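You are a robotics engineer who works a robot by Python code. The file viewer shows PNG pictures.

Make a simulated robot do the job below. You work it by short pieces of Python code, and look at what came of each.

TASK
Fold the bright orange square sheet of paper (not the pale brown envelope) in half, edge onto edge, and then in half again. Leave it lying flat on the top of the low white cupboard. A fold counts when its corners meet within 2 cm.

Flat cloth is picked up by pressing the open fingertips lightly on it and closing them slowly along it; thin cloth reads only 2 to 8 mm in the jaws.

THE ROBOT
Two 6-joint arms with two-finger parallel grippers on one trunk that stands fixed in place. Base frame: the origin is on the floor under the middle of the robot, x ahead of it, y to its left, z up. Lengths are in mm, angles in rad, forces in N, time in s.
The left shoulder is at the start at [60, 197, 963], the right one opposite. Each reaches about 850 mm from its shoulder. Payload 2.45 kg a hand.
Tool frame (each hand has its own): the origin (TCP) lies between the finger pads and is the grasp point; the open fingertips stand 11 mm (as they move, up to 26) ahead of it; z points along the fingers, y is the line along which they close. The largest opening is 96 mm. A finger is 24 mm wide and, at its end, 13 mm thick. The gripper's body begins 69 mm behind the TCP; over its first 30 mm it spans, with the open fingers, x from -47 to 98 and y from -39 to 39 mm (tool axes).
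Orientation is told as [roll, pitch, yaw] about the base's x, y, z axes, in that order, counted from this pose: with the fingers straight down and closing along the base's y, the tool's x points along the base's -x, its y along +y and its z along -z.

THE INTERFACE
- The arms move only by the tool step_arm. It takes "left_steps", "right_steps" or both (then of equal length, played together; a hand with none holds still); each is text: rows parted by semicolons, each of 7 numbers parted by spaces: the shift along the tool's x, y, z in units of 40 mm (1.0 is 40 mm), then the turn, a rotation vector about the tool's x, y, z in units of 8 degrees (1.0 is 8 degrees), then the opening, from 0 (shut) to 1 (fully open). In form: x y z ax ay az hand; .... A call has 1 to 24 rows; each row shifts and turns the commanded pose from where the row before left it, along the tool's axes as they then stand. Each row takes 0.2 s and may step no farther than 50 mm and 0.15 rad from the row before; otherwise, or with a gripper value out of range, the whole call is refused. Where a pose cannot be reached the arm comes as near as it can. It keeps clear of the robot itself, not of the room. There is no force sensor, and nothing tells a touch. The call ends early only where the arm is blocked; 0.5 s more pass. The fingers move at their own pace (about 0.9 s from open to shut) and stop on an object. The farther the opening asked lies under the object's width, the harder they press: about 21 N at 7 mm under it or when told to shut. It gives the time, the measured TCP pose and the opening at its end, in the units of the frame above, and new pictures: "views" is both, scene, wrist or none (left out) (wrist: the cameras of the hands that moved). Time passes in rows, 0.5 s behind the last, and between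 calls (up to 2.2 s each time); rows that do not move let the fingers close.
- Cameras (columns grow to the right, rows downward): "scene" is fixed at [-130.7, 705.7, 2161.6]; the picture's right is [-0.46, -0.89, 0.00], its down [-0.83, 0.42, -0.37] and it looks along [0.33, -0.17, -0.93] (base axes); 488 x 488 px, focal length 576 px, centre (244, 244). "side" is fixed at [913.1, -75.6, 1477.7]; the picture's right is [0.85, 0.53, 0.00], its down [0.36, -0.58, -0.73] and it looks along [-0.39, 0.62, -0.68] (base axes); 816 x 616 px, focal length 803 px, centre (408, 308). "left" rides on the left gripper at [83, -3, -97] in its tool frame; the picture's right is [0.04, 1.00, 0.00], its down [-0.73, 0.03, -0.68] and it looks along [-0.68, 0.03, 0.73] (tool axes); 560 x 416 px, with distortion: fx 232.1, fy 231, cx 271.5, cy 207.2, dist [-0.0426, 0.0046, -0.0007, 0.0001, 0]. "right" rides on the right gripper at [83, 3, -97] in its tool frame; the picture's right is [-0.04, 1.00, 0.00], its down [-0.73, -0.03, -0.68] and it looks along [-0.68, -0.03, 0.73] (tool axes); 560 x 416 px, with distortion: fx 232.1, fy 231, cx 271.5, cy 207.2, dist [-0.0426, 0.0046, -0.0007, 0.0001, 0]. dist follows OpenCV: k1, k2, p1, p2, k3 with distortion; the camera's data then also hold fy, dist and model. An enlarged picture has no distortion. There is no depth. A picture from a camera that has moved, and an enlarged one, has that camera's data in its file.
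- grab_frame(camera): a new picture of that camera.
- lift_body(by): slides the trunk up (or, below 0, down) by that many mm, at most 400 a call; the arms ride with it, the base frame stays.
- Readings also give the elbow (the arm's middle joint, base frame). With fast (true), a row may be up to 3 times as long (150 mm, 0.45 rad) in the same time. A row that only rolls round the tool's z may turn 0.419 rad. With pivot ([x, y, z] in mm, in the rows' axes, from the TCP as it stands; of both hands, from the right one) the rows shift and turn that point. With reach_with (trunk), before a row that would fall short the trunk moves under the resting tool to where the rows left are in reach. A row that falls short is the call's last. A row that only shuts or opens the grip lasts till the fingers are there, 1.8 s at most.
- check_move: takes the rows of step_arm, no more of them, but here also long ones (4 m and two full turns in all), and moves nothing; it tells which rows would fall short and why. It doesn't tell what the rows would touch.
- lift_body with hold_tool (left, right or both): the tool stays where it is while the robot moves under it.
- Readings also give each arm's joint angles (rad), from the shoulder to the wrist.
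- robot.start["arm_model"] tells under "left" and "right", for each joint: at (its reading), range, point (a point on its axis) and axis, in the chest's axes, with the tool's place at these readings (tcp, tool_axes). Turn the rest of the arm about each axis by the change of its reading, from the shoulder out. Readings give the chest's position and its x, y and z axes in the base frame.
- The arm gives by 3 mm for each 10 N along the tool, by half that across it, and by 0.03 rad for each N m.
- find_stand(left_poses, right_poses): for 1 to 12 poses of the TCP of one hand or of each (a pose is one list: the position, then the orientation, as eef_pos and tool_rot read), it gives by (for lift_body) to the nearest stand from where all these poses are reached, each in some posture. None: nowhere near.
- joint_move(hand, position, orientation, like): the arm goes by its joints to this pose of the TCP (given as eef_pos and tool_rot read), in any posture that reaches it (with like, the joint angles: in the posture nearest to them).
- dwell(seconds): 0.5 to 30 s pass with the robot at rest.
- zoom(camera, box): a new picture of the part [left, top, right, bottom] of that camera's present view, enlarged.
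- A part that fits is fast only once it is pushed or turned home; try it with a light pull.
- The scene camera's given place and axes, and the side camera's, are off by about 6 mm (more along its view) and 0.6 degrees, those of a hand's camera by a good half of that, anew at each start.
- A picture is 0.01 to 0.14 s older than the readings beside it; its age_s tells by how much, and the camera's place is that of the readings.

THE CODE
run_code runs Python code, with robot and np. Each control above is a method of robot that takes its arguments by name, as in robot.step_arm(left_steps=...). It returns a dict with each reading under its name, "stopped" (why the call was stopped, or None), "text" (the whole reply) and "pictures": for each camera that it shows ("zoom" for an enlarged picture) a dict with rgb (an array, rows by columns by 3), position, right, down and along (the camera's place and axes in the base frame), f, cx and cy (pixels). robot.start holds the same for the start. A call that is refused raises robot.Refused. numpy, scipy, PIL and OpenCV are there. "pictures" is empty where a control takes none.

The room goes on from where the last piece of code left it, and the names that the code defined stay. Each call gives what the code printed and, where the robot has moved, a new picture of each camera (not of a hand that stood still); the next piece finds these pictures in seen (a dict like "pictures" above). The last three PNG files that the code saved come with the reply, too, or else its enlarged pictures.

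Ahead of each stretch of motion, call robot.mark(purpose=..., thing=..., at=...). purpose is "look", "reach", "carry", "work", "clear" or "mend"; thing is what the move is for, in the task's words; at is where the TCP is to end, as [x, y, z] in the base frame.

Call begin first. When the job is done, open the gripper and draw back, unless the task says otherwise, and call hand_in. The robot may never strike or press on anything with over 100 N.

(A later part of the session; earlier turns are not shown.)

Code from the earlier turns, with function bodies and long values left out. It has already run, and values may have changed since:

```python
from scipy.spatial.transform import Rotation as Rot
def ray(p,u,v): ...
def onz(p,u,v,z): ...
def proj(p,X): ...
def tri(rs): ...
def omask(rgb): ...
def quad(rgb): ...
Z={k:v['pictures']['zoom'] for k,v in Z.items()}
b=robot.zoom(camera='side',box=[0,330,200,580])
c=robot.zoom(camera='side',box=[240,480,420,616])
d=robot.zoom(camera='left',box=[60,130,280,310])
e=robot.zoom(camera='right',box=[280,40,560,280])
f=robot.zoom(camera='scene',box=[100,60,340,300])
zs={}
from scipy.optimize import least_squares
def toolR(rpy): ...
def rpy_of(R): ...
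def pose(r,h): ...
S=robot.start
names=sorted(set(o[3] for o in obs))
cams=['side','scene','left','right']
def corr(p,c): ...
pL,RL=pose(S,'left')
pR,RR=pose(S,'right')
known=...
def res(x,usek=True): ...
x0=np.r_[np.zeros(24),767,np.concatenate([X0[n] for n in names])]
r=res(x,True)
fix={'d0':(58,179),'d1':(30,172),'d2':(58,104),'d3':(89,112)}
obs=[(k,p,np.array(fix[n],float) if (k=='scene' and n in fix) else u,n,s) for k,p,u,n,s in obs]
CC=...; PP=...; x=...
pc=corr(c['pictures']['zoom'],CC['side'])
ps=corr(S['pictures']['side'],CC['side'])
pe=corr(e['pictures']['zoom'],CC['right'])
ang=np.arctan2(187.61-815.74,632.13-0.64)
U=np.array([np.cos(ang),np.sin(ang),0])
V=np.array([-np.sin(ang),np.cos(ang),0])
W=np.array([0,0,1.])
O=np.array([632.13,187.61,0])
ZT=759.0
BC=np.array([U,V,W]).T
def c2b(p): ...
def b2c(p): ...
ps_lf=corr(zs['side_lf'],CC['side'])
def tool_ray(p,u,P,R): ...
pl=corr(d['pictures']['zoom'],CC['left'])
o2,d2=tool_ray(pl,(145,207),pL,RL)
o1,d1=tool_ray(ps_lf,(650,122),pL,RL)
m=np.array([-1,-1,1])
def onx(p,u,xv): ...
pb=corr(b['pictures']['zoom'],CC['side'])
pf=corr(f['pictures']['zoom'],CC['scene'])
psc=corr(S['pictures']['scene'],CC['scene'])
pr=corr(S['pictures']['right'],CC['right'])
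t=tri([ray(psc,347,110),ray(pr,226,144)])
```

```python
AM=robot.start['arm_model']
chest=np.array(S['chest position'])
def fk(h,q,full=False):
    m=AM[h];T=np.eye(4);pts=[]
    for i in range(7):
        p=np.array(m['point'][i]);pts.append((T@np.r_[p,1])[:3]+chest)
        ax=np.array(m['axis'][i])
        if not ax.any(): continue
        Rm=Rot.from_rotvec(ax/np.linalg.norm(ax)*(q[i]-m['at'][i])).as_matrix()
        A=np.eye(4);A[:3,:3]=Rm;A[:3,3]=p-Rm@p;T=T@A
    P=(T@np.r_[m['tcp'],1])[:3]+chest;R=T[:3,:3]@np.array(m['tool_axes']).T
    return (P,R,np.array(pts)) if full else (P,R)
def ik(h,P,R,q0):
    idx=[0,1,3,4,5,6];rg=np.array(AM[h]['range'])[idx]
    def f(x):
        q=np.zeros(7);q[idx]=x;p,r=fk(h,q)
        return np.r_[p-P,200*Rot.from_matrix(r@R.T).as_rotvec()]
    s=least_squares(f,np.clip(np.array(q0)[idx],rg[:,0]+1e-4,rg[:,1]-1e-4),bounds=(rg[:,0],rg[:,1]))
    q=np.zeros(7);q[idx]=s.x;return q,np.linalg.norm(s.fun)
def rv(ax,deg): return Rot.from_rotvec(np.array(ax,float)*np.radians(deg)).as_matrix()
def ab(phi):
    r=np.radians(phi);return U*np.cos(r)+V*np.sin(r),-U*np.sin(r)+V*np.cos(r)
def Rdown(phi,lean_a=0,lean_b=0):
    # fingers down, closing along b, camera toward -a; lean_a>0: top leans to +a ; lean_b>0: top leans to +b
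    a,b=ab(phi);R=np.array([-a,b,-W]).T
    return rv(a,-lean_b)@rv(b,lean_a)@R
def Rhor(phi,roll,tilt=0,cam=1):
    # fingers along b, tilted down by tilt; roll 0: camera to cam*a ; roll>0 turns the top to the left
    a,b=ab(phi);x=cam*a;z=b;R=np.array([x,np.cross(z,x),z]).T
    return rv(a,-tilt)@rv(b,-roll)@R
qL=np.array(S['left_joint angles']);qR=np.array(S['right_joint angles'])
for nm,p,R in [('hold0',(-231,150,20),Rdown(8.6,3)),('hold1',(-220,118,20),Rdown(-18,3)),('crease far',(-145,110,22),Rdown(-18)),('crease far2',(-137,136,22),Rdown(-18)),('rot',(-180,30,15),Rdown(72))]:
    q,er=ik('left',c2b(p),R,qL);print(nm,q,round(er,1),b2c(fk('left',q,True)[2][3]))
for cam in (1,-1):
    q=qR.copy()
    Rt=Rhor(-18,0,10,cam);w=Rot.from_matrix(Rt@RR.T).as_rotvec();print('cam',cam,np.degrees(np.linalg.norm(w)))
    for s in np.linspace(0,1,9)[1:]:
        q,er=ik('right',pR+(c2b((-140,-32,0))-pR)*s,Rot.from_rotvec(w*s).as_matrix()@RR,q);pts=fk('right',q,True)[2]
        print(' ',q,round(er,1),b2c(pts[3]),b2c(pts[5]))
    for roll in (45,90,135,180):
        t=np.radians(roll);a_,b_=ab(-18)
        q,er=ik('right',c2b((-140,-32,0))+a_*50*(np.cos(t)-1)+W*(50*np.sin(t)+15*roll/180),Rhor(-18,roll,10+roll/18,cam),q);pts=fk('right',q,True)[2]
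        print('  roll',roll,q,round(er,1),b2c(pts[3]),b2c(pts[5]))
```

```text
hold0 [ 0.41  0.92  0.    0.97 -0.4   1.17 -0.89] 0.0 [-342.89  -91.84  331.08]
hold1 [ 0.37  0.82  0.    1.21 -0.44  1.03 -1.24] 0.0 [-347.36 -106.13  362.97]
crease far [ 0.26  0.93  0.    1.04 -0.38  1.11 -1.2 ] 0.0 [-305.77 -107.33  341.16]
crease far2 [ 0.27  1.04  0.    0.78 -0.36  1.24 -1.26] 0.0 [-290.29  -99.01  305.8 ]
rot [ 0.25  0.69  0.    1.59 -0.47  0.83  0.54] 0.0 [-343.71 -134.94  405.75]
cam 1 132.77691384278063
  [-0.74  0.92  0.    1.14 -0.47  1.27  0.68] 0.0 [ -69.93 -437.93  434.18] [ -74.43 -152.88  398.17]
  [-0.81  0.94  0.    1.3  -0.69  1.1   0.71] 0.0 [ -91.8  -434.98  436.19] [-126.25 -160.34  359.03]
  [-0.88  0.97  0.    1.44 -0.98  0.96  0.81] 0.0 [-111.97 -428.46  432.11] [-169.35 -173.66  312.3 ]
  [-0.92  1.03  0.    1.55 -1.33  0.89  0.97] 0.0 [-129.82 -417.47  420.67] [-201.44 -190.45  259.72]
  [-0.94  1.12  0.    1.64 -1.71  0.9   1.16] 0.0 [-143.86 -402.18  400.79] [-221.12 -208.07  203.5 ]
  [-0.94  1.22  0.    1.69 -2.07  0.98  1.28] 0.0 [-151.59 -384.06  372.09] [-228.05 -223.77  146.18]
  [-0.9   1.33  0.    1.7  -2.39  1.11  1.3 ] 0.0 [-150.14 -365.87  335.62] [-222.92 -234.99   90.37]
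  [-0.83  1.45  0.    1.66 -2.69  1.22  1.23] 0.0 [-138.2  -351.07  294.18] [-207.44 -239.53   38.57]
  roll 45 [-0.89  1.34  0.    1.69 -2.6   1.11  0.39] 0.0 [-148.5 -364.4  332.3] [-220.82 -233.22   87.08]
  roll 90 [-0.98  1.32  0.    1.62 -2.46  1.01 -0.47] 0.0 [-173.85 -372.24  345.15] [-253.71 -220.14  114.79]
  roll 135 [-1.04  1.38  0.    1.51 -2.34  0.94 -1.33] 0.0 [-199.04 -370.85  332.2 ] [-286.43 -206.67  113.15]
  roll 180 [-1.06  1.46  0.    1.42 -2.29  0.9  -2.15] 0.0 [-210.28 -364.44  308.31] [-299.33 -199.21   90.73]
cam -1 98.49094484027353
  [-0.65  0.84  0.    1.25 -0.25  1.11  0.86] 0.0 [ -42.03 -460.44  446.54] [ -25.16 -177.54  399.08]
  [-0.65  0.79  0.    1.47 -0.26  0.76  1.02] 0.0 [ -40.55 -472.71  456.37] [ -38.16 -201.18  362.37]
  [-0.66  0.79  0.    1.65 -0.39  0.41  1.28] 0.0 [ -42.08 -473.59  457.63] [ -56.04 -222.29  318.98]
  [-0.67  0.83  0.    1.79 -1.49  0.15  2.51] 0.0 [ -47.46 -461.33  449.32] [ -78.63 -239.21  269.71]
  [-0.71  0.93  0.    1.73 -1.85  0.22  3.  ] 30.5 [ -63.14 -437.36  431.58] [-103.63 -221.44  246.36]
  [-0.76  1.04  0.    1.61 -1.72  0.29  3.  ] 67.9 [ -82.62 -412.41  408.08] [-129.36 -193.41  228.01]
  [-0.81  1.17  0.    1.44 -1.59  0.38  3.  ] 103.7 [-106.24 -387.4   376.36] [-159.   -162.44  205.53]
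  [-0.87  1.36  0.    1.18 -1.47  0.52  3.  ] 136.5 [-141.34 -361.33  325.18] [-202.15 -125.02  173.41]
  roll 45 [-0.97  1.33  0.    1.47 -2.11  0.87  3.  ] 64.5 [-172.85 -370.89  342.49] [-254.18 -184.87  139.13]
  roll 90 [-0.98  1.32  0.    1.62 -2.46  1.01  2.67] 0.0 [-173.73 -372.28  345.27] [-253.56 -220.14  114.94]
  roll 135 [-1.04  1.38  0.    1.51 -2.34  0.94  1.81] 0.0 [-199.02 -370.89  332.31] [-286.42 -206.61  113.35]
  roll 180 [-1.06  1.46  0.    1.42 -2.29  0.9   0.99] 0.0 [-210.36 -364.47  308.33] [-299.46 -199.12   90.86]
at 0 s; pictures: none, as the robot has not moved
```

```python
CMD={'left':[pL.copy(),RL.copy(),1.0],'right':[pR.copy(),RR.copy(),1.0]}
LAST={'r':S}
def tipz(w): return 26-60*(1-np.sqrt(1-((w/2-8.3)/60)**2))
def ease(s,k=1.0): return (1-k)*s+k*(3*s*s-2*s**3)
def slerp(Ra,Rb,s): return Rot.from_rotvec(Rot.from_matrix(Rb@Ra.T).as_rotvec()*s).as_matrix()@Ra
def line(h,P,R=None,g=None,n=8,k=0.7,start=None,via=None):
    p0,r0,g0=start if start is not None else CMD[h]
    R=r0 if R is None else R;g=g0 if g is None else g;out=[]
    for i in range(1,n+1):
        s=ease(i/n,k)
        if via is None: p=p0+(P-p0)*s
        else: p=(1-s)**2*p0+2*s*(1-s)*via+s*s*P
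        out.append([p,slerp(r0,R,s),g0+(g-g0)*s])
    return out
def rows(h,path,start=None):
    p,R,g=start if start is not None else CMD[h];out=[]
    for P,Rn,gn in path:
        dd=R.T@(P-p)/40;w=Rot.from_matrix(R.T@Rn).as_rotvec()/np.radians(8)
        out.append(' '.join('%.4f'%v for v in [*dd,*w,min(1,max(0,gn))]));p,R=P,Rn
    return ';'.join(out)
def report(r):
    for h in ('left','right'):
        p,R=pose(r,h);w=r[h+'_gripper_width']
        print(h,'tcp',b2c(p),'err',(p-CMD[h][0])@BC,'rot err',np.degrees(Rot.from_matrix(R@CMD[h][1].T).as_rotvec()@BC),'w',w,'tip',b2c(p+R[:,2]*tipz(w)),'q',np.array(r[h+'_joint angles']))
    print('t',r['time'],'stopped',r['stopped'],'chest',r['chest position'])
def go(L=None,R=None,views='none',check=False):
    n=max(len(L or []),len(R or []))
    P={h:list(p)+[p[-1]]*(n-len(p)) for h,p in (('left',L),('right',R)) if p}
    if check:
        print(robot.check_move(**{h+'_steps':rows(h,p[:24]) for h,p in P.items()})['text']);return
    for i in range(0,n,24):
        r=robot.step_arm(views=views,**{h+'_steps':rows(h,p[i:i+24]) for h,p in P.items()})
        for h,p in P.items(): CMD[h]=[np.array(p[i:i+24][-1][0]),np.array(p[i:i+24][-1][1]),p[i:i+24][-1][2]]
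        LAST['r']=r
        if r['stopped']: print(r['text']);break
    report(r);return r
def sheetpt(c0,phi,a,b,z=0):
    A,B=ab(phi);return c2b((c0[0],c0[1],z))+A*a+B*b
c_0,phi_0=(-216.0,45.7),8.6
c_1,phi_1=(-245.0,14.3),-20.0
RLh=Rdown(phi_0,3)
PLh=sheetpt(c_0,phi_0,2,105,35)-RLh[:,2]*tipz(60)
Lp=line('left',PLh,RLh,60/96,n=20,via=np.r_[PLh[:2],PLh[2]+130])
RRg=Rhor(phi_1,0,10)
PRg=sheetpt(c_1,phi_1,120,-45,8)-RRg[:,2]*tipz(40)
Rp=line('right',PRg,RRg,40/96,n=20,k=0.5,via=c2b((-120,-110,110)))
print(b2c(PLh),b2c(PRg))
go(Lp,Rp,check=True)
q=qR.copy()
for P,R,g in Rp[1::2]:
    q,er=ik('right',P,R,q);pts=fk('right',q,True)[2]
    print(b2c(P),'cam',b2c(P+R@[98,0,-90]),'wrist',b2c(pts[5]),round(er,1))
```

```text
[-228.59  149.99   56.91] [-156.    -92.02   12.31]
right hand would fall short: row 1, 2, 3, 4, 5, 6, 7, 8, 9, 10, 11, 12, 13, 14, 15, 16, 17, 18, 19, 20 (row 1: the arm would meet the robot's body; short by 7.0 mm and 0.052 rad; no clear posture reaches the last pose from here; with reach_with the robot looks for a place from which the rows are in reach)
[ -29.76 -147.85  194.58] cam [-100.06 -226.3   275.86] wrist [ -51.92 -153.84  414.99] 0.0
[ -46.64 -140.71  177.5 ] cam [-115.26 -231.46  246.48] wrist [ -97.41 -158.67  392.45] 0.0
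[ -65.59 -132.63  156.9 ] cam [-127.68 -237.01  211.27] wrist [-146.7  -169.81  359.75] 0.0
[ -84.92 -124.31  133.96] cam [-134.41 -241.4   173.27] wrist [-192.46 -187.72  317.05] 0.0
[-103.21 -116.33  109.83] cam [-134.39 -243.03  135.87] wrist [-228.19 -210.76  266.57] 0.0
[-119.43 -109.12   85.68] cam [-128.56 -240.84  102.1 ] wrist [-249.9  -235.67  212.44] 0.0
[-132.95 -102.98   62.67] cam [-119.25 -234.84   74.04] wrist [-257.13 -258.76  159.73] 0.0
[-143.5   -98.07   42.  ] cam [-109.13 -226.18   52.56] wrist [-252.81 -277.21  113.19] 0.0
[-151.11  -94.43   24.82] cam [-100.38 -216.78   37.44] wrist [-242.08 -289.84   76.26] 0.0
[-156.    -92.02   12.31] cam [ -94.22 -208.83   27.94] wrist [-230.65 -297.08   50.89] 0.0
at 0 s; pictures: scene, side
```

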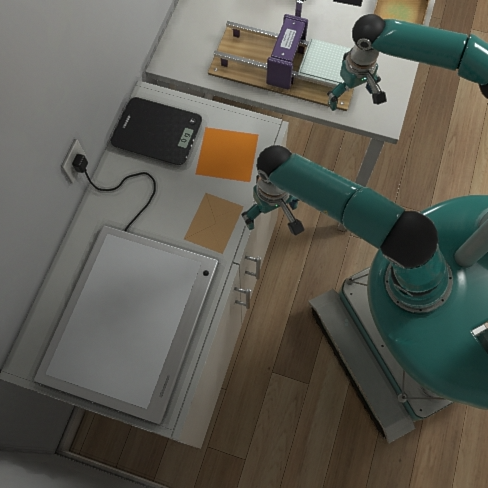

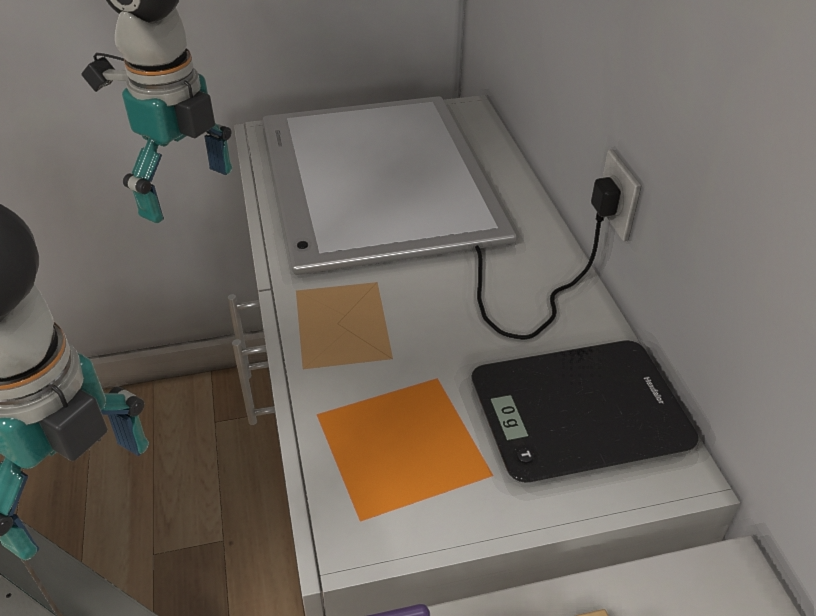

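```python
def chk(h,P,R,n=1):
    return robot.check_move(**{h+'_steps':rows(h,line(h,P,R,n=n,k=0))})
def fs(h,P,R):
    return robot.find_stand(**{h+'_poses':[list(map(float,np.r_[P,rpy_of(R)]))]})
r=chk('right',pR+[0,0,0.1],RR);print(r)
for dp in ([0,10,0],[-10,0,0],[0,0,-10],[0,0,-50],[-50,0,0],[0,50,0],[0,-50,0],[30,0,0]):
    q,er=ik('right',pR+dp,RR,qR);print(dp,q,chk('right',pR+dp,RR)['text'])
q0=np.array([-0.83,1.45,0,1.66,-2.69,1.22,1.23])
for phi in (-20,0,20):
  for u in (-220,-140,-80):
    P=c2b((u,-30,10));R=Rhor(phi,0,10);q,er=ik('right',P,R,q0)
    print(phi,u,q,round(er,1),fs('right',P,R)['text'])
```

```text
{'stopped': None, 'text': 'every row is in reach', 'every row is in reach': '', 'pictures': {}}
[0, 10, 0] [-0.67  0.95  0.    0.94 -0.27  1.48  0.72] right hand would fall short: row 1 (row 1: the arm would meet the robot's body; short by 9.0 mm and 0.0 rad; the last pose is in reach with the trunk moved by 100.0 mm; with reach_with the robot looks for a place from which the rows are in reach)
[-10, 0, 0] [-0.67  0.89  0.    1.05 -0.28  1.43  0.73] every row is in reach
[0, 0, -10] [-0.65  0.93  0.    1.02 -0.28  1.42  0.72] every row is in reach
[0, 0, -50] [-0.63  0.94  0.    1.12 -0.29  1.3   0.74] every row is in reach
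[-50, 0, 0] [-0.71  0.78  0.    1.27 -0.27  1.33  0.81] every row is in reach
[0, 50, 0] [-0.72  1.09  0.    0.7  -0.26  1.58  0.74] right hand would fall short: row 1 (row 1: the arm would meet the robot's body; short by 49.0 mm and 0.0 rad; no clear posture reaches the last pose from here; it does with the tool turned by [0.262, 0.0, 0.0] rad about the base axes; with reach_with the robot looks for a place from which the rows are in reach)
[0, -50, 0] [-0.59  0.8   0.    1.17 -0.3   1.38  0.67] every row is in reach
[30, 0, 0] [-0.62  1.05  0.    0.74 -0.28  1.57  0.65] right hand would fall short: row 1 (row 1: the arm would meet the robot's body; short by 20.0 mm and 0.0 rad; the last pose is in reach with the trunk moved by 100.0 mm; with reach_with the robot looks for a place from which the rows are in reach)
-20 -220 [-1.05  1.5   0.    1.55 -2.42  1.19  1.17] 0.0 by: None
-20 -140 [-0.86  1.44  0.    1.65 -2.63  1.21  1.21] 0.0 by: None
-20 -80 [-0.71  1.4   0.    1.68 -2.78  1.2   1.22] 0.0 by: None
0 -220 [-0.92  1.43  0.    1.69 -2.86  1.13  1.27] 12.7 by: None
0 -140 [-0.8   1.37  0.    1.72 -2.86  1.1   1.21] 35.8 by: None
0 -80 [-0.7   1.33  0.    1.72 -2.86  1.04  1.16] 52.4 by: -100.0
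20 -220 [-0.94  1.36  0.    1.7  -2.86  0.96  1.18] 74.8 by: None
20 -140 [-0.81  1.29  0.    1.72 -2.86  0.86  1.09] 96.2 by: 0.0
20 -80 [-0.7   1.23  0.    1.69 -2.86  0.73  1.  ] 110.8 by: 0.0
at 0 s; pictures: scene, side
```

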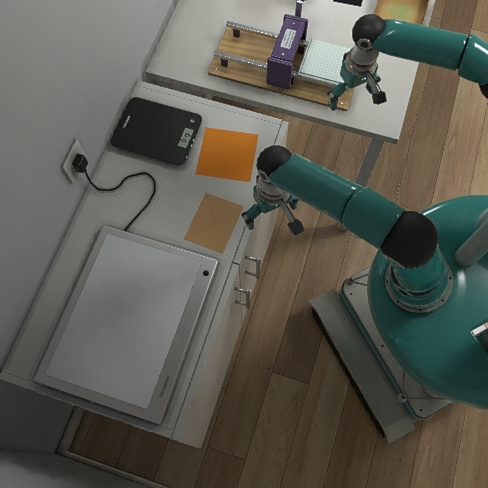

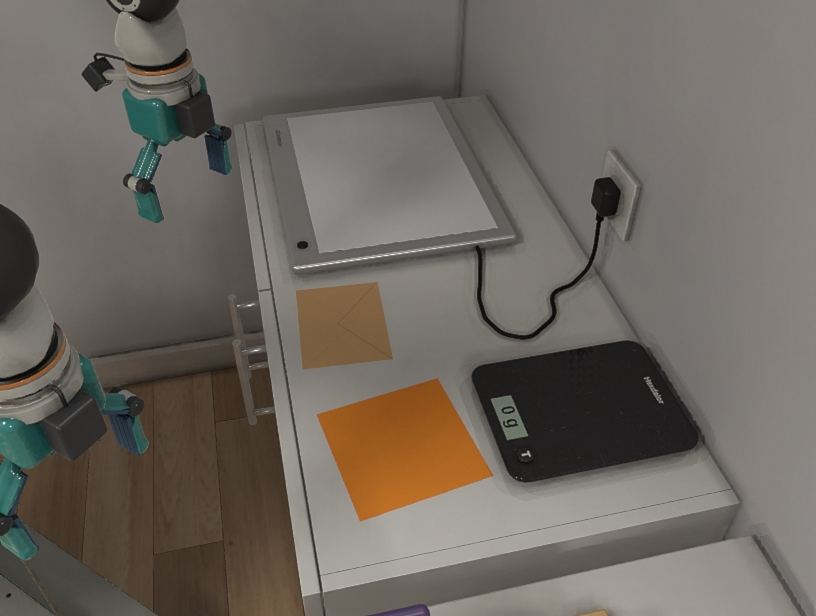

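```python
import re
def jpath(h,qs):
    p0,R0_=fk(h,qR if h=='right' else qL)
    off=CMD[h][0]-p0
    return [[fk(h,q)[0]+off,fk(h,q)[1],1.0] for q in qs]
def first_short(t):
    m=re.search(r'row (\d+)',t);return int(m.group(1)) if (m and 'fall short' in t) else None
BND={}
for q2 in (0.0,0.2,0.4,0.6,0.8,1.0,1.2,1.4,1.6):
    base=np.array([-0.3,q2,0,1.3,-0.28,1.2,0.7])
    qs=[qR+(base-qR)*s for s in (.25,.5,.75,1)]
    q1s=-0.3-0.05*np.arange(1,21)
    qs+=[np.r_[a_,base[1:]] for a_ in q1s]
    t=robot.check_move(right_steps=rows('right',jpath('right',qs)))['text']
    k=first_short(t);print(q2,k,None if k is None else qs[k-1][0],t[t.find('('):][:90])
```

```text
0.0 23 -1.25 (row 23: the arm would meet the robot's body; short by 15.0 mm and 0.035 rad; the last pos
0.2 22 -1.2 (row 22: the arm would meet the robot's body; short by 21.0 mm and 0.052 rad; the last pos
0.4 24 -1.3 (row 24: the arm would meet the robot's body; short by 16.0 mm and 0.035 rad; the last pos
0.6 16 -0.9000000000000001 (row 16: the arm would meet the robot's body; short by 28.0 mm and 0.052 rad; no clear pos
0.8 13 -0.75 (row 13: the arm would meet the robot's body; short by 14.0 mm and 0.035 rad; no clear pos
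1.0 11 -0.65 (row 11: the arm would meet the robot's body; short by 9.0 mm and 0.017 rad; no clear post
1.2 10 -0.6000000000000001 (row 10: the arm would meet the robot's body; short by 19.0 mm and 0.052 rad; no clear pos
1.4 8 -0.5 (row 8: the arm would meet the robot's body; short by 4.0 mm and 0.017 rad; no clear postu
1.6 7 -0.45 (row 7: the arm would meet the robot's body; short by 11.0 mm and 0.035 rad; no clear post
at 0 s; pictures: scene, side
```

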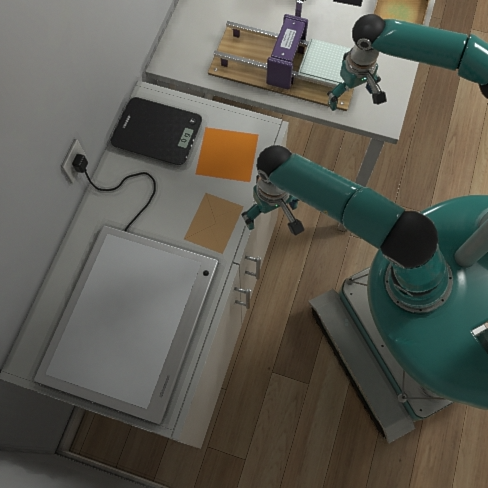

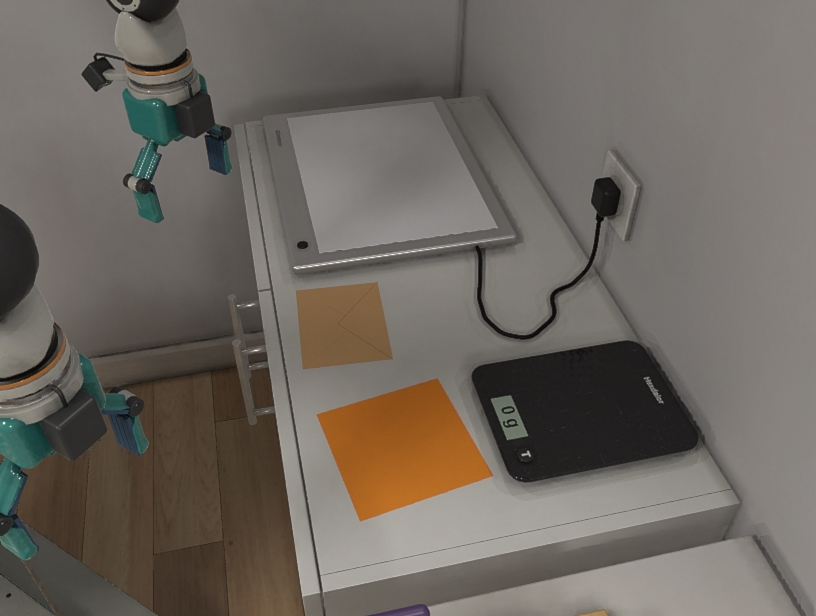

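```python
def q1min(q2): return np.interp(q2,[0,0.4,0.5,0.6,0.8,0.93,1.0,1.2,1.4,1.6,2.0],[-1.15,-1.15,-1.0,-0.85,-0.72,-0.66,-0.635,-0.56,-0.49,-0.43,-0.3])
def wrist_ik(h,Pw,dz,q0=(-.5,1.0,1.5)):
    def f(x): return fk(h,[x[0],x[1],0,x[2],0,0,0],True)[2][5]+[0,0,dz]-Pw
    s=least_squares(f,q0,bounds=([-2.25,-1.46,0.04],[2.25,2.05,2.56]));return s.x,np.linalg.norm(s.fun)
for dz in (150,0,-100,-200,-300,-430):
    print('trunk',dz)
    for z in (30,80,160,240):
        row=[]
        for v in (-300,-240,-180,-120,-60):
            best=None
            for u in range(100,-330,-10):
                x_,er=wrist_ik('right',c2b((u,v,z)),dz)
                if er<1 and x_[0]>q1min(x_[1]): best=u
                elif best is not None: break
            row.append(best)
        print('  z',z,'min u at v=-300..-60',row)
```

```text
trunk 150
  z 30 min u at v=-300..-60 [-90, -60, -10, None, None]
  z 80 min u at v=-300..-60 [-90, -60, -30, None, None]
  z 160 min u at v=-300..-60 [-90, -70, -40, 20, None]
  z 240 min u at v=-300..-60 [-90, -70, -40, 10, None]
trunk 0
  z 30 min u at v=-300..-60 [-90, -70, -40, 20, None]
  z 80 min u at v=-300..-60 [-90, -70, -40, 10, None]
  z 160 min u at v=-300..-60 [-100, -80, -50, 0, None]
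  z 240 min u at v=-300..-60 [-110, -80, -50, 0, None]
trunk -100
  z 30 min u at v=-300..-60 [-100, -70, -40, 0, None]
  z 80 min u at v=-300..-60 [-100, -80, -50, 0, None]
  z 160 min u at v=-300..-60 [-120, -90, -50, 0, None]
  z 240 min u at v=-300..-60 [-140, -100, -50, 0, None]
trunk -200
  z 30 min u at v=-300..-60 [-110, -80, -50, 0, None]
  z 80 min u at v=-300..-60 [-120, -90, -50, 0, None]
  z 160 min u at v=-300..-60 [-150, -100, -50, 10, None]
  z 240 min u at v=-300..-60 [-180, -110, -50, None, None]
trunk -300
  z 30 min u at v=-300..-60 [-130, -100, -50, 0, None]
  z 80 min u at v=-300..-60 [-160, -110, -50, 10, None]
  z 160 min u at v=-300..-60 [-180, -110, -40, None, None]
  z 240 min u at v=-300..-60 [-180, -90, 10, None, None]
trunk -430
  z 30 min u at v=-300..-60 [-180, -110, -40, None, None]
  z 80 min u at v=-300..-60 [-180, -100, -20, None, None]
  z 160 min u at v=-300..-60 [-160, -60, None, None, None]
  z 240 min u at v=-300..-60 [-80, None, None, None, None]
at 0 s; pictures: none, as the robot has not moved
```

```python
def Rturn(phi,th,tilt,cam=-1):
    # roll th about b (top goes to the right), then pitch about the tool's x; tilt>0 points the fingers down at th=0 and th=180
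    a,b=ab(phi);x=cam*a;R=np.array([x,np.cross(b,x),b]).T
    return rv(b,th)@rv(a,-tilt*np.cos(np.radians(th)))@R
for phi,c1 in ((30,(-192,-41)),(27,(-183,-39)),(33,(-200,-43))):
  for cam in (-1,):
    print('phi',phi,'cam',cam)
    q=np.array([-.5,1.3,0,1.6,0,-0.9,0.])
    R=Rturn(phi,0,12,cam);P=sheetpt(c1,phi,30,-25,5)-R[:,2]*24
    best=min((ik('right',P,R,np.r_[q[:6],q7]) for q7 in (-2,0,2)),key=lambda t:t[1]);q=best[0];print(' pre',q,round(best[1],1),'margin',round(q[0]-q1min(q[1]),3))
    for th in (0,30,60,90,120,150,180):
        t=np.radians(th);R=Rturn(phi,th,12+8*th/180,cam)
        P=sheetpt(c1,phi,75-45*np.cos(t),21,45*np.sin(t)+13*th/180)-R[:,2]*25.4
        q,er=ik('right',P,R,q);pts=fk('right',q,True)[2]
        print(' ',th,q,round(er,1),'margin',round(q[0]-q1min(q[1]),3),'wrist',b2c(pts[5]),'cam',b2c(P+R@[98,0,-97]))
    for nm,p,R in (('hold',sheetpt(c1,phi,152,88,24),Rdown(phi,-3)),('slide end',sheetpt(c1,phi,80,80,20),Rdown(phi))):
        q,er=ik('left',p,R,qL);print(' ',nm,b2c(p),q,round(er,1))
pz=corr(S['pictures']['scene'],CC['scene']);prr=corr(S['pictures']['right'],CC['right'])
print('platform',b2c(tri([ray(pz,303,73),ray(prr,288,239)])[0]),b2c(tri([ray(pz,338,83),ray(prr,211,193)])[0]))
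```

```text
phi 30 cam -1
 pre [-0.41  1.28  0.    1.73  2.22  0.95 -1.56] 0.0 margin 0.116
  0 [-0.49  1.36  0.    1.57  2.24  0.88 -1.48] 0.0 margin 0.016 wrist [ -55.61 -216.99   51.33] cam [-201.53 -160.5    25.45]
  30 [-0.45  1.34  0.    1.49  2.02  0.89 -0.78] 0.0 margin 0.059 wrist [ -28.83 -201.98   67.44] cam [-174.23 -144.97   94.89]
  60 [-0.42  1.37  0.    1.42  1.98  0.99 -0.23] 0.0 margin 0.084 wrist [ -10.88 -195.06   59.02] cam [-127.05 -119.43  135.99]
  90 [-0.41  1.38  0.    1.44  2.14  1.04  0.2 ] 0.0 margin 0.082 wrist [ -14.07 -199.23   51.47] cam [-76.35 -91.31 149.5 ]
  120 [-0.44  1.34  0.    1.49  2.31  0.95  0.63] 0.0 margin 0.068 wrist [ -23.93 -201.66   66.26] cam [-28.96 -62.34 141.73]
  150 [-0.45  1.3   0.    1.44  2.25  0.72  1.24] 0.0 margin 0.073 wrist [ -15.02 -188.48   92.96] cam [ 13.73 -33.72 111.85]
  180 [-0.41  1.35  0.    1.25  1.77  0.63  2.16] 0.0 margin 0.097 wrist [  17.41 -163.81   97.6 ] cam [ 43.8  -13.42  54.86]
  hold [-104.36  111.21   24.  ] [ 0.21  0.99  0.    0.95 -0.36  1.11 -0.34] 0.0
  slide end [-162.72   68.28   20.  ] [ 0.25  0.79  0.    1.36 -0.42  0.95 -0.28] 0.0
phi 27 cam -1
 pre [-0.42  1.28  0.    1.76 -0.85 -0.96  1.54] 0.0 margin 0.118
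  0 [-0.49  1.35  0.    1.59 -0.82 -0.89  1.61] 0.0 margin 0.021 wrist [ -56.09 -221.95   51.24] cam [-198.77 -157.84   25.45]
  30 [-0.45  1.33  0.    1.53 -1.05 -0.89  2.31] 0.0 margin 0.068 wrist [ -28.54 -208.36   67.34] cam [-170.69 -143.75   94.89]
  60 [-0.41  1.36  0.    1.46 -1.09 -0.99  2.86] 0.0 margin 0.096 wrist [ -10.26 -202.38   58.92] cam [-122.25 -120.72  135.99]
  90 [-0.45  1.35  0.    1.6  -0.72 -1.11  3.  ] 35.7 margin 0.056 wrist [ -43.21 -227.29   47.22] cam [-70.14 -95.3  149.5 ]
  120 [-0.61  1.27  0.    1.69 -0.15 -0.95  3.  ] 101.4 margin -0.073 wrist [ -99.98 -224.84   90.13] cam [-21.3  -68.84 141.73]
  150 [-0.44  1.29  0.    1.48  2.33  0.73  1.17] 0.0 margin 0.085 wrist [ -13.98 -195.54   92.95] cam [ 22.82 -42.5  111.85]
  180 [-0.4   1.33  0.    1.3   1.87  0.62  2.08] 0.0 margin 0.115 wrist [  19.7 -172.6   97.6] cam [ 53.92 -23.8   54.86]
  hold [-87.52 108.42  24.  ] [ 0.19  1.02  0.    0.88 -0.35  1.14 -0.38] 0.0
  slide end [-148.04   68.6    20.  ] [ 0.23  0.82  0.    1.31 -0.42  0.97 -0.32] 0.0
phi 33 cam -1
 pre [-0.41  1.29  0.    1.7  -1.   -0.93  1.64] 0.0 margin 0.115
  0 [-0.49  1.37  0.    1.54 -0.97 -0.88  1.71] 0.0 margin 0.012 wrist [ -54.65 -211.68   51.24] cam [-203.26 -162.83   25.45]
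  30 [-0.46  1.35  0.    1.46 -1.2  -0.9   2.42] 0.0 margin 0.051 wrist [ -28.67 -195.29   67.33] cam [-176.81 -145.89   94.89]
  60 [-0.42  1.39  0.    1.38 -1.23 -1.    2.97] 0.0 margin 0.073 wrist [ -11.12 -187.43   58.91] cam [-131.04 -117.93  135.99]
  90 [-0.47  1.36  0.    1.59 -0.77 -1.11  3.  ] 46.6 margin 0.031 wrist [ -51.64 -222.67   45.8 ] cam [-81.87 -87.19 149.5 ]
  120 [-0.62  1.28  0.    1.68 -0.21 -0.95  3.  ] 109.9 margin -0.093 wrist [-107.4  -224.22   87.03] cam [-36.07 -55.78 141.73]
  150 [-0.46  1.32  0.    1.4   2.16  0.72  1.31] 0.0 margin 0.062 wrist [ -15.55 -181.01   92.96] cam [  5.06 -24.97 111.85]
  180 [-0.42  1.37  0.    1.2   1.67  0.65  2.25] 0.0 margin 0.08 wrist [  15.54 -154.68   97.6 ] cam [34.04 -3.12 54.86]
  hold [-120.45  113.59   24.  ] [ 0.24  0.95  0.    1.   -0.36  1.08 -0.3 ] 0.0
  slide end [-176.48   67.66   20.  ] [ 0.28  0.76  0.    1.4  -0.42  0.93 -0.24] 0.0
platform [109.02  -3.7   77.86] [208.12 -98.58 -47.21]
at 0 s; pictures: none, as the robot has not moved
```

```python
c_1,phi_1=(-187.0,-41.0),30.0
RLh=Rdown(phi_0)
PLh=sheetpt(c_0,phi_0,80,80,30)+W*tipz(70)
Lp=line('left',PLh,RLh,70/96,n=20,via=np.r_[PLh[:2]-[20,0],PLh[2]+140])
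RRg=Rturn(phi_1,0,12)
PRg=sheetpt(c_1,phi_1,30,-30,3)-RRg[:,2]*tipz(44)
qg,er=ik('right',PRg,RRg,[-0.41,1.28,0,1.73,2.22,0.95,-1.56]);print(qg,er)
off=pR-fk('right',qR)[0]
Rp=[]
for i in range(1,21):
    s=ease(i/20,0.5);q=qR+(qg-qR)*s
    P,R,pts=fk('right',q,True);P=P+off*(1-s)
    Rp.append([P,R,1+(44/96-1)*s])
    if i%2==0: print(b2c(P),'cam',b2c(P+R@[98,0,-90]),'wrist',b2c(pts[5]),round(q[0]-q1min(q[1]),3))
Rp[-1][:2]=[PRg,RRg]
for h,p in (('left',Lp),('right',Rp)):
    A=np.array([[float(v) for v in r_.split()] for r_ in rows(h,p).split(';')])
    print(h,(np.linalg.norm(A[:,:3],axis=1)*40).max(),np.radians(np.linalg.norm(A[:,3:6],axis=1)*8).max())
go(Lp,Rp,check=True)
```

```text
[-0.39  1.28  0.    1.74  2.2   0.95 -1.56] 1.3486671682184314e-12
[ -50.78 -154.9   182.41] cam [ -95.42 -229.54  283.1 ] wrist [ -14.21 -147.91  402.91] 0.013
[ -95.77 -157.36  158.3 ] cam [-105.67 -237.05  264.39] wrist [ -11.11 -144.8   364.66] 0.025
[-143.79 -157.39  142.26] cam [-117.06 -242.58  240.91] wrist [  -8.25 -145.36  318.96] 0.04
[-184.55 -150.21  135.85] cam [-130.98 -244.16  213.37] wrist [  -6.42 -151.32  269.24] 0.055
[-208.9  -133.34  133.4 ] cam [-147.54 -240.21  183.58] wrist [  -6.23 -163.32  219.09] 0.072
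[-212.87 -109.73  125.57] cam [-163.62 -230.31  152.78] wrist [  -7.99 -180.74  171.9 ] 0.088
[-199.4   -86.96  105.78] cam [-174.81 -216.89  120.49] wrist [ -11.53 -201.82  130.43] 0.104
[-176.36  -72.45   74.53] cam [-179.06 -204.94   86.52] wrist [ -16.28 -224.03   96.52] 0.119
[-152.49  -68.82   38.82] cam [-177.97 -198.58   53.53] wrist [ -21.33 -244.47   71.03] 0.131
[-134.08  -72.66    8.08] cam [-174.93 -197.9    26.79] wrist [ -25.59 -260.32   54.12] 0.14
left 26.974261509817094 0.0425861001283454
right 26.11387493268665 0.15101601413264978
every row is in reach
at 0 s; pictures: scene, side
```

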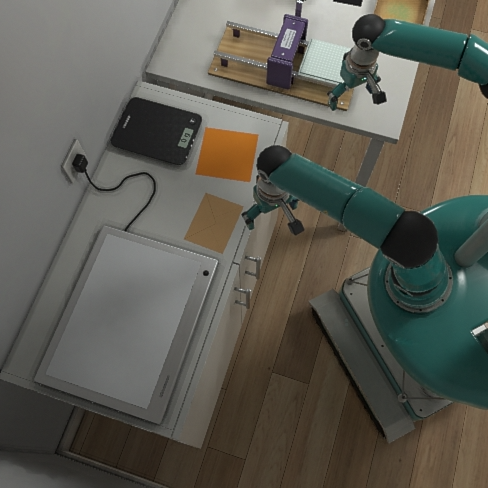

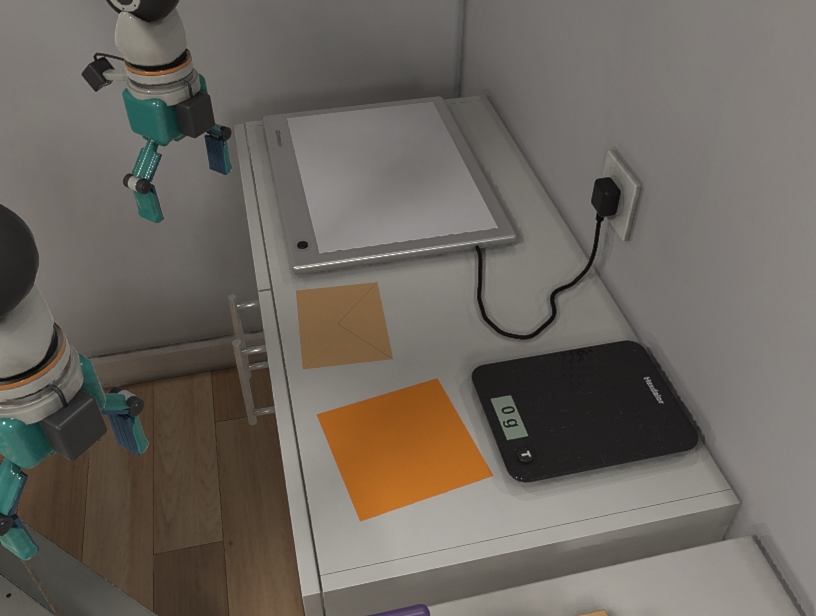

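```python
N=22
Lp=line('left',PLh,RLh,70/96,n=N,via=np.r_[PLh[:2]-[20,0],PLh[2]+140])
Rp=[];q=qR.copy();via=c2b((-165,-125,150))
for i in range(1,N+1):
    s=ease(i/N,0.5);R=fk('right',qR+(qg-qR)*s)[1]
    P=(1-s)**2*pR+2*s*(1-s)*via+s*s*PRg
    Rp.append([P,R,1+(44/96-1)*s])
    q,er=ik('right',P,R,q);pts=fk('right',q,True)[2]
    if i%2==0: print(b2c(P),'wrist',b2c(pts[5]),round(q[0]-q1min(q[1]),3),round(er,1),q)
Rp[-1][:2]=[PRg,RRg]
t=robot.check_move(left_steps=rows('left',Lp),right_steps=rows('right',Rp))['text'];print(t)
```

```text
[ -33.17 -149.98  200.21] wrist [  -0.8  -144.63  419.37] 0.019 0.0 [-0.63  0.97  0.    0.91 -0.14  1.51  0.56]
[ -53.44 -145.24  190.13] wrist [  21.7  -134.41  398.32] 0.039 0.0 [-0.58  1.04  0.    0.84  0.04  1.57  0.38]
[ -75.01 -139.16  176.65] wrist [  46.75 -126.85  361.39] 0.069 0.0 [-0.53  1.11  0.    0.8   0.25  1.6   0.2 ]
[ -95.49 -131.85  159.78] wrist [  68.6  -127.15  308.64] 0.111 0.0 [-0.47  1.16  0.    0.86  0.48  1.56  0.01]
[-113.   -123.48  139.78] wrist [  81.01 -139.08  245.72] 0.159 0.0 [-0.41  1.18  0.    0.99  0.71  1.47 -0.21]
[-126.3  -114.34  117.21] wrist [  79.98 -162.44  182.33] 0.201 0.0 [-0.36  1.2   0.    1.17  0.96  1.34 -0.47]
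[-134.87 -104.77   92.97] wrist [  65.59 -192.35  128.41] 0.226 0.0 [-0.33  1.22  0.    1.36  1.22  1.22 -0.75]
[-138.88  -95.25   68.29] wrist [  41.99 -221.43   90.  ] 0.228 0.0 [-0.32  1.24  0.    1.51  1.5   1.12 -1.03]
[-139.16  -86.3    44.71] wrist [  15.45 -243.41   67.57] 0.208 0.0 [-0.33  1.26  0.    1.63  1.78  1.05 -1.27]
[-137.03  -78.56   24.01] wrist [  -8.29 -255.82   57.34] 0.174 0.0 [-0.36  1.27  0.    1.71  2.02  1.   -1.45]
[-134.08  -72.66    8.08] wrist [ -25.59 -260.32   54.12] 0.14 0.0 [-0.39  1.28  0.    1.74  2.2   0.95 -1.56]
every row is in reach
at 0 s; pictures: scene, side
```

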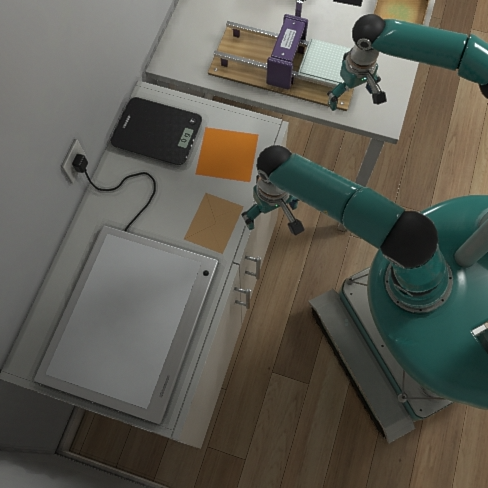

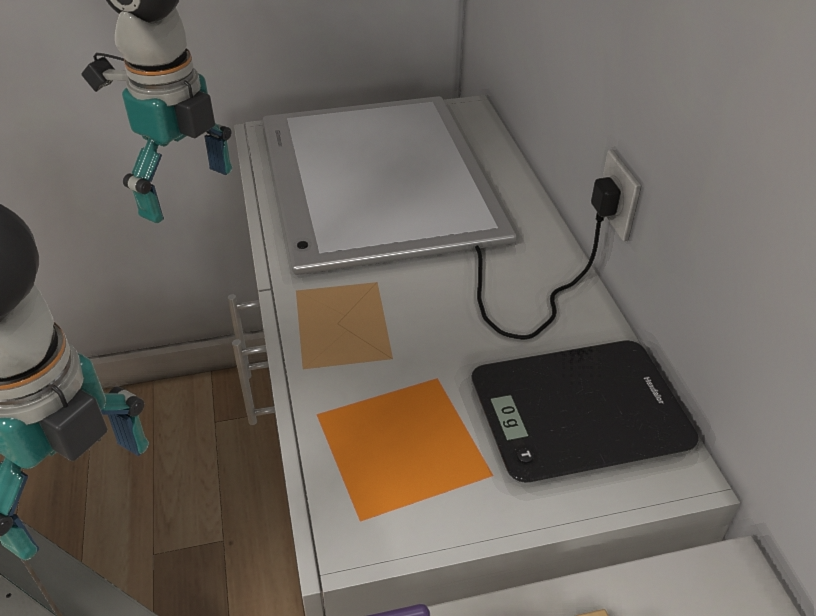

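```python
Rp=[];via=c2b((-215,-125,160))
for i in range(1,N+1):
    s=ease(i/N,0.5);R=fk('right',qR+(qg-qR)*s)[1]
    Rp.append([(1-s)**2*pR+2*s*(1-s)*via+s*s*PRg,R,1+(44/96-1)*s])
Rp[-1][:2]=[PRg,RRg]
t=robot.check_move(left_steps=rows('left',Lp),right_steps=rows('right',Rp))['text'];print(t)
if 'every row' in t:
    robot.mark(purpose='reach',thing='orange sheet of paper',at=[float(v) for v in PLh])
    r1=go(Lp,Rp)
```

```text
every row is in reach
left tcp [-149.56  136.14   54.2 ] err [-0.7  -0.63  4.47] rot err [-0.03 -0.18 -0.02] w 69.7 tip [-149.5   136.12   34.39] q [ 0.27  0.97  0.    0.81 -0.35  1.28 -0.82]
right tcp [-135.12  -70.94    9.7 ] err [-1.04  1.72  1.62] rot err [ 0.05  0.1  -0.11] w 43.7 tip [-147.05  -50.21    4.66] q [-0.4   1.27  0.    1.74  2.2   0.95 -1.55]
t 6.2 stopped None chest [1.2, 0.5, 962.0]
at 6 s; pictures: scene, right, left, side
```

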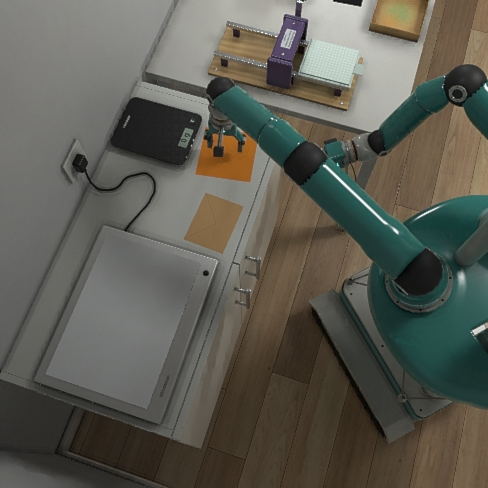

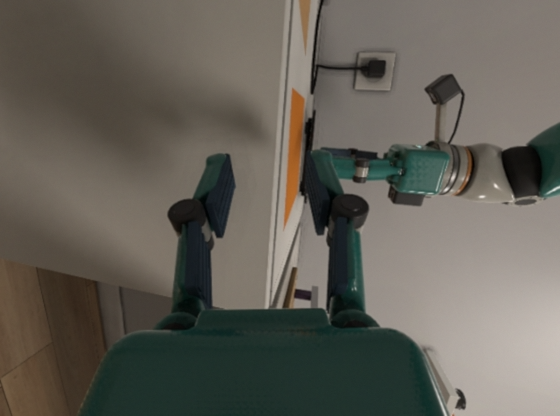

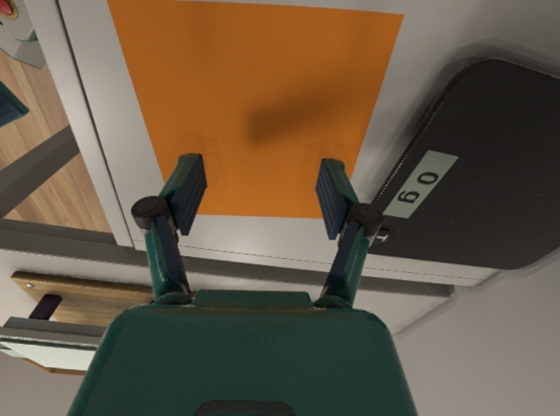

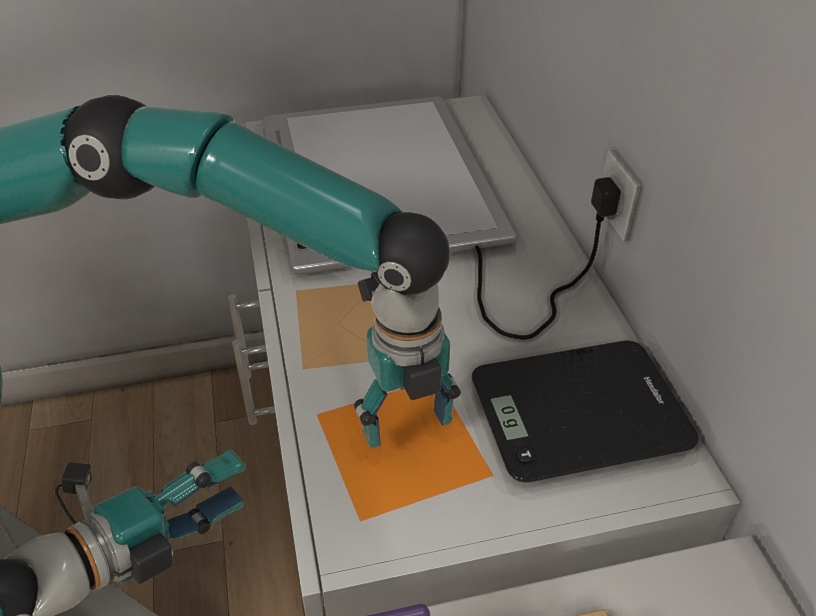

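```python
for h in ('left','right'):
    print(h,'fk',b2c(fk(h,r1[h+'_joint angles'])[0]),'read',b2c(pose(r1,h)[0]),'cmd',b2c(CMD[h][0]),r1[h+'_joint angles'])
    P,R=pose(r1,h);p=seen[h];print(' cam in tool',R.T@(p['position']-P),'start',pose(S,h)[1].T@(S['pictures'][h]['position']-pose(S,h)[0]))
def zm(cam,box): return robot.zoom(camera=cam,box=box)['pictures']['zoom']
y1=zm('side',[310,350,500,530]);y2=zm('right',[250,70,400,240]);y3=zm('left',[100,0,420,240])
```

```text
left fk [-149.79  136.47   55.1 ] read [-149.56  136.14   54.2 ] cmd [-148.86  136.76   49.73] [0.272, 0.974, 0.0, 0.808, -0.349, 1.281, -0.817]
 cam in tool [ 83.01  -3.04 -95.75] start [ 83.3  -3.6 -98.2]
right fk [-134.35  -70.46   12.1 ] read [-135.12  -70.94    9.7 ] cmd [-134.08  -72.66    8.08] [-0.398, 1.272, 0.0, 1.742, 2.203, 0.949, -1.555]
 cam in tool [ 82.74   3.09 -96.43] start [ 82.39   4.45 -96.  ]
at 6 s; pictures: 056_zoom.png, 057_zoom.png, 058_zoom.png
```

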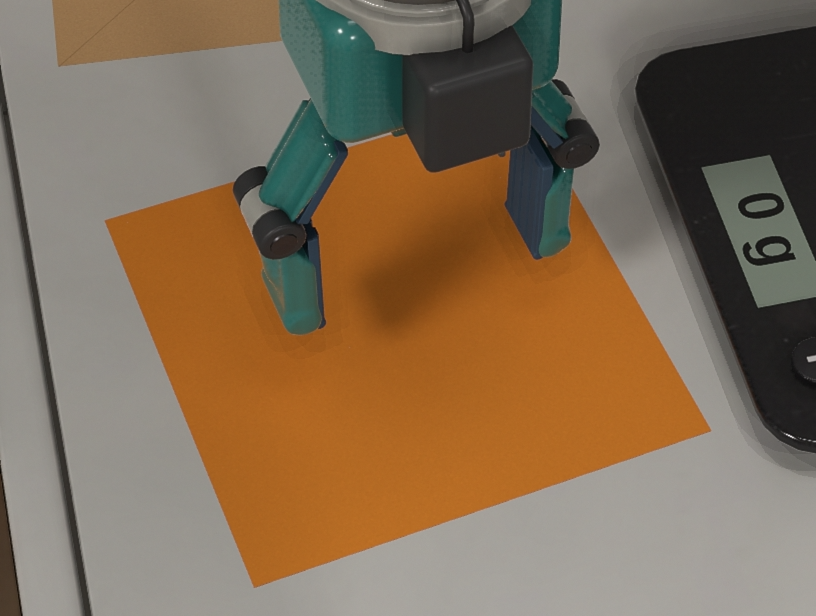

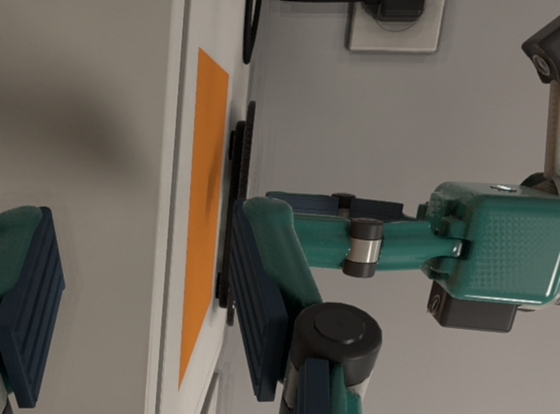

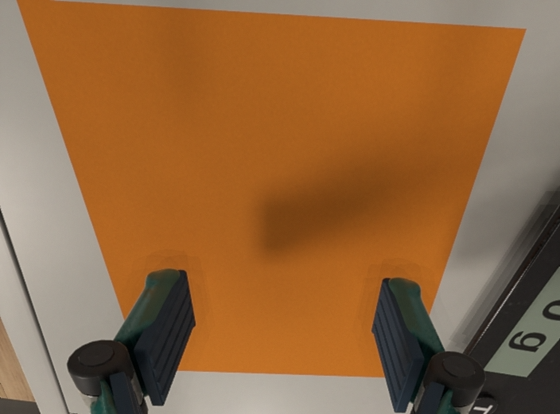

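```python
def camtool(p,h):
    # tool pose implied by a hand picture's camera data
    B=np.array([p['right'],p['down'],p['along']]).T
    return B
Bt={h:(pose(S,h)[1].T@camtool(S['pictures'][h],h)+pose(r1,h)[1].T@camtool(seen[h],h))/2 for h in('left','right')}
print(Bt['left'].round(4).tolist(),Bt['right'].round(4).tolist())
obs2=list(obs)
for k,p,u,n in [('side',y1,(105,221),'s0'),('side',y1,(254,588),'s1'),('side',y1,(711,431),'s2'),
  ('right',y2,(198.5,47),'s0'),('right',y2,(179,391),'s1'),('right',y2,(229.5,74),'s3'),
  ('left',y3,(526,29),'s3')]:
    obs2.append((k,p,np.array(u,float),n,1.0))
lineobs=[('left',y3,(18,0),'s0','s1'),('left',y3,(122,314),'s0','s1'),('left',y3,(60,1.5),'s0','s3'),('left',y3,(182,370),'s1','s2'),('left',y3,(382,377),'s1','s2'),('left',y3,(430,314),'s2','s3')]
# left fingertip pad corners: (sign x, sign y)
tipobs=[('side',y1,(538,259),(-1,1)),('side',y1,(506,208),(1,1)),('side',y1,(324,327),(-1,-1)),
 ('left',y3,(186,270),(1,-1)),('left',y3,(195,325),(-1,-1)),('left',y3,(384,278),(1,1)),('left',y3,(372,332),(-1,1)),('right',y2,(266,193),(1,1))]
P1,R1=pose(r1,'left')
def res2(x,show=False):
    C={k:x[6*i:6*i+6] for i,k in enumerate(cams)}
    zt=x[24];P={n:x[25+3*i:28+3*i] for i,n in enumerate(names)}
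    ex=x[25+3*len(names):];tz0,tz1,hw,hy=ex[:4];dP=ex[4:7];dcl=ex[7:10];dcr=ex[10:13]
    def cc(k,p):
        q=corr(p,C[k])
        if p is y3: q['position']=q['position']+dcl
        if p is y2: q['position']=q['position']+dcr
        return q
    r=[]
    for k,p,u,n,s in obs2: r+=list((proj(cc(k,p),P[n])[0]-u)/s)
    for k,p,u,n1,n2 in lineobs:
        a_,b_=proj(cc(k,p),np.array([P[n1],P[n2]]));t=(b_-a_)/np.linalg.norm(b_-a_);r.append(t[0]*(u[1]-a_[1])-t[1]*(u[0]-a_[0]))
    for k,p,u,(sx,sy) in tipobs:
        e_=(proj(cc(k,p),P1+dP+R1@[sx*hw,sy*(34.85+hy),tz1])[0]-u);r+=list(e_/2)
        if show: print(k,u,e_)
    for (k,p,u,X,s) in known:
        Pk,Rk=(pL,RL) if np.linalg.norm(X-pL)<100 else (pR,RR)
        l=Rk.T@(X-Pk);r+=list((proj(cc(k,p),Pk+Rk@[np.sign(l[0])*hw,np.sign(l[1])*(48+hy),tz0])[0]-u)/s)
    for k in cams:
        sp,sa=(4,.007) if k in('side','scene') else (2.5,.006)
        r+=list(C[k][:3]/[sp,sp,sp*2])+list(C[k][3:]/sa)
    for n in names:
        if n[0] in 'se': r.append((P[n][2]-zt)/.2)
    for i in range(4): r.append((np.linalg.norm(P['s%d'%i]-P['s%d'%((i+1)%4)])-150)/.2)
    r+=[(tz0-11)/1.5,(tz1-20)/3,(hw-11)/1,hy/1]+list(dP/1.2)+list(dcl/1.)+list(dcr/1.)
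    return np.array(r)
so2=least_squares(res2,np.r_[x,11,20,11,0,np.zeros(9)],x_scale='jac');x2=so2.x;res2(x2,True)
print(so2.cost,'z',x2[24],'extras',x2[25+3*len(names):])
CC={k:x2[6*i:6*i+6] for i,k in enumerate(cams)}
for k in cams: print(k,CC[k][:3],np.degrees(CC[k][3:]))
PP={n:x2[25+3*i:28+3*i] for i,n in enumerate(names)}
for i in range(4): print(b2c(PP['s%d'%i]))
ex=x2[25+3*len(names):];print('tip height over sheet',(P1+ex[4:7]+R1@[0,0,ex[1]])[2]-x2[24], 'tip xy',b2c(P1+ex[4:7]))
```

```text
[[0.04, -0.7343, -0.6777], [0.9992, 0.0298, 0.0266], [0.0006, -0.6782, 0.7349]] [[-0.0397, -0.7348, -0.6772], [0.9992, -0.0304, -0.0256], [-0.0017, -0.6777, 0.7354]]
side (538, 259) [-1.58  2.05]
side (506, 208) [ 0.43 -1.78]
side (324, 327) [0.39 1.13]
left (186, 270) [-1.15  0.49]
left (195, 325) [-0.23 -0.22]
left (384, 278) [1.26 0.5 ]
left (372, 332) [ 1.46 -0.8 ]
right (266, 193) [0.94 0.24]
29.771218393183403 z 759.9555778705693 extras [10.13 20.88 12.05  0.69 -0.28  0.35 -0.14  0.14 -0.46 -0.22  0.6   0.06 -0.37]
side [0.25 1.83 5.27] [0.34 0.1  0.08]
scene [-3.18  1.63 10.36] [-0.49 -0.32 -0.02]
left [ 5.73  2.06 -1.27] [-0.13  0.13 -0.23]
right [1.   0.6  6.76] [-0.22 -0.11  0.19]
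[-216.92   45.09    0.94]
[-68.54  67.62   0.96]
[-91.01 215.99   0.98]
[-239.32  193.35    1.05]
tip height over sheet 32.225793065667744 tip xy [-150.01  136.19   54.06]
at 6 s; pictures: none, as the robot has not moved
```

```python
CMD['left'][0]=P1+ex[4:7]
CMD['right'][0]=CMD['right'][0]+BC@[-0.7,1.8,2.0]
ZT=760.0;c_0=(-216.9,45.1);phi_0=8.63
TZ70=20.9
Pp=CMD['left'][0].copy();Pp[2]=ZT+TZ70-2.0
robot.mark(purpose='reach',thing='orange sheet of paper',at=[float(v) for v in Pp])
r2=go(line('left',Pp,n=6,k=1.0))
print('fk',b2c(fk('left',r2['left_joint angles'])[0]),'cmd',b2c(Pp))
y1=zm('side',[310,350,500,530]);y3=zm('left',[140,100,400,260]);y2=zm('right',[250,70,400,240])
print('from cam',b2c(y3['position']-pose(r2,'left')[1]@[83,-3,-97]))
```

```text
left tcp [-148.07  135.92   21.5 ] err [ 1.93 -0.27  2.6 ] rot err [-0.03 -0.18  0.09] w 70.3 tip [-148.01  135.91    1.84] q [ 0.29  1.01  0.    0.84 -0.36  1.21 -0.81]
right tcp [-133.99  -72.64    8.4 ] err [ 0.79 -1.78 -0.68] rot err [ 0.23  0.13 -0.05] w 43.7 tip [-145.94  -51.9     3.43] q [-0.4   1.27  0.    1.74  2.2   0.95 -1.55]
t 7.6 stopped None chest [0.8, 0.3, 962.1]
fk [-148.91  137.     22.85] cmd [-150.01  136.19   18.9 ]
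from cam [-148.67  136.04   21.55]
at 8 s; pictures: scene, left, side, 060_zoom.png, 061_zoom.png, 062_zoom.png
```

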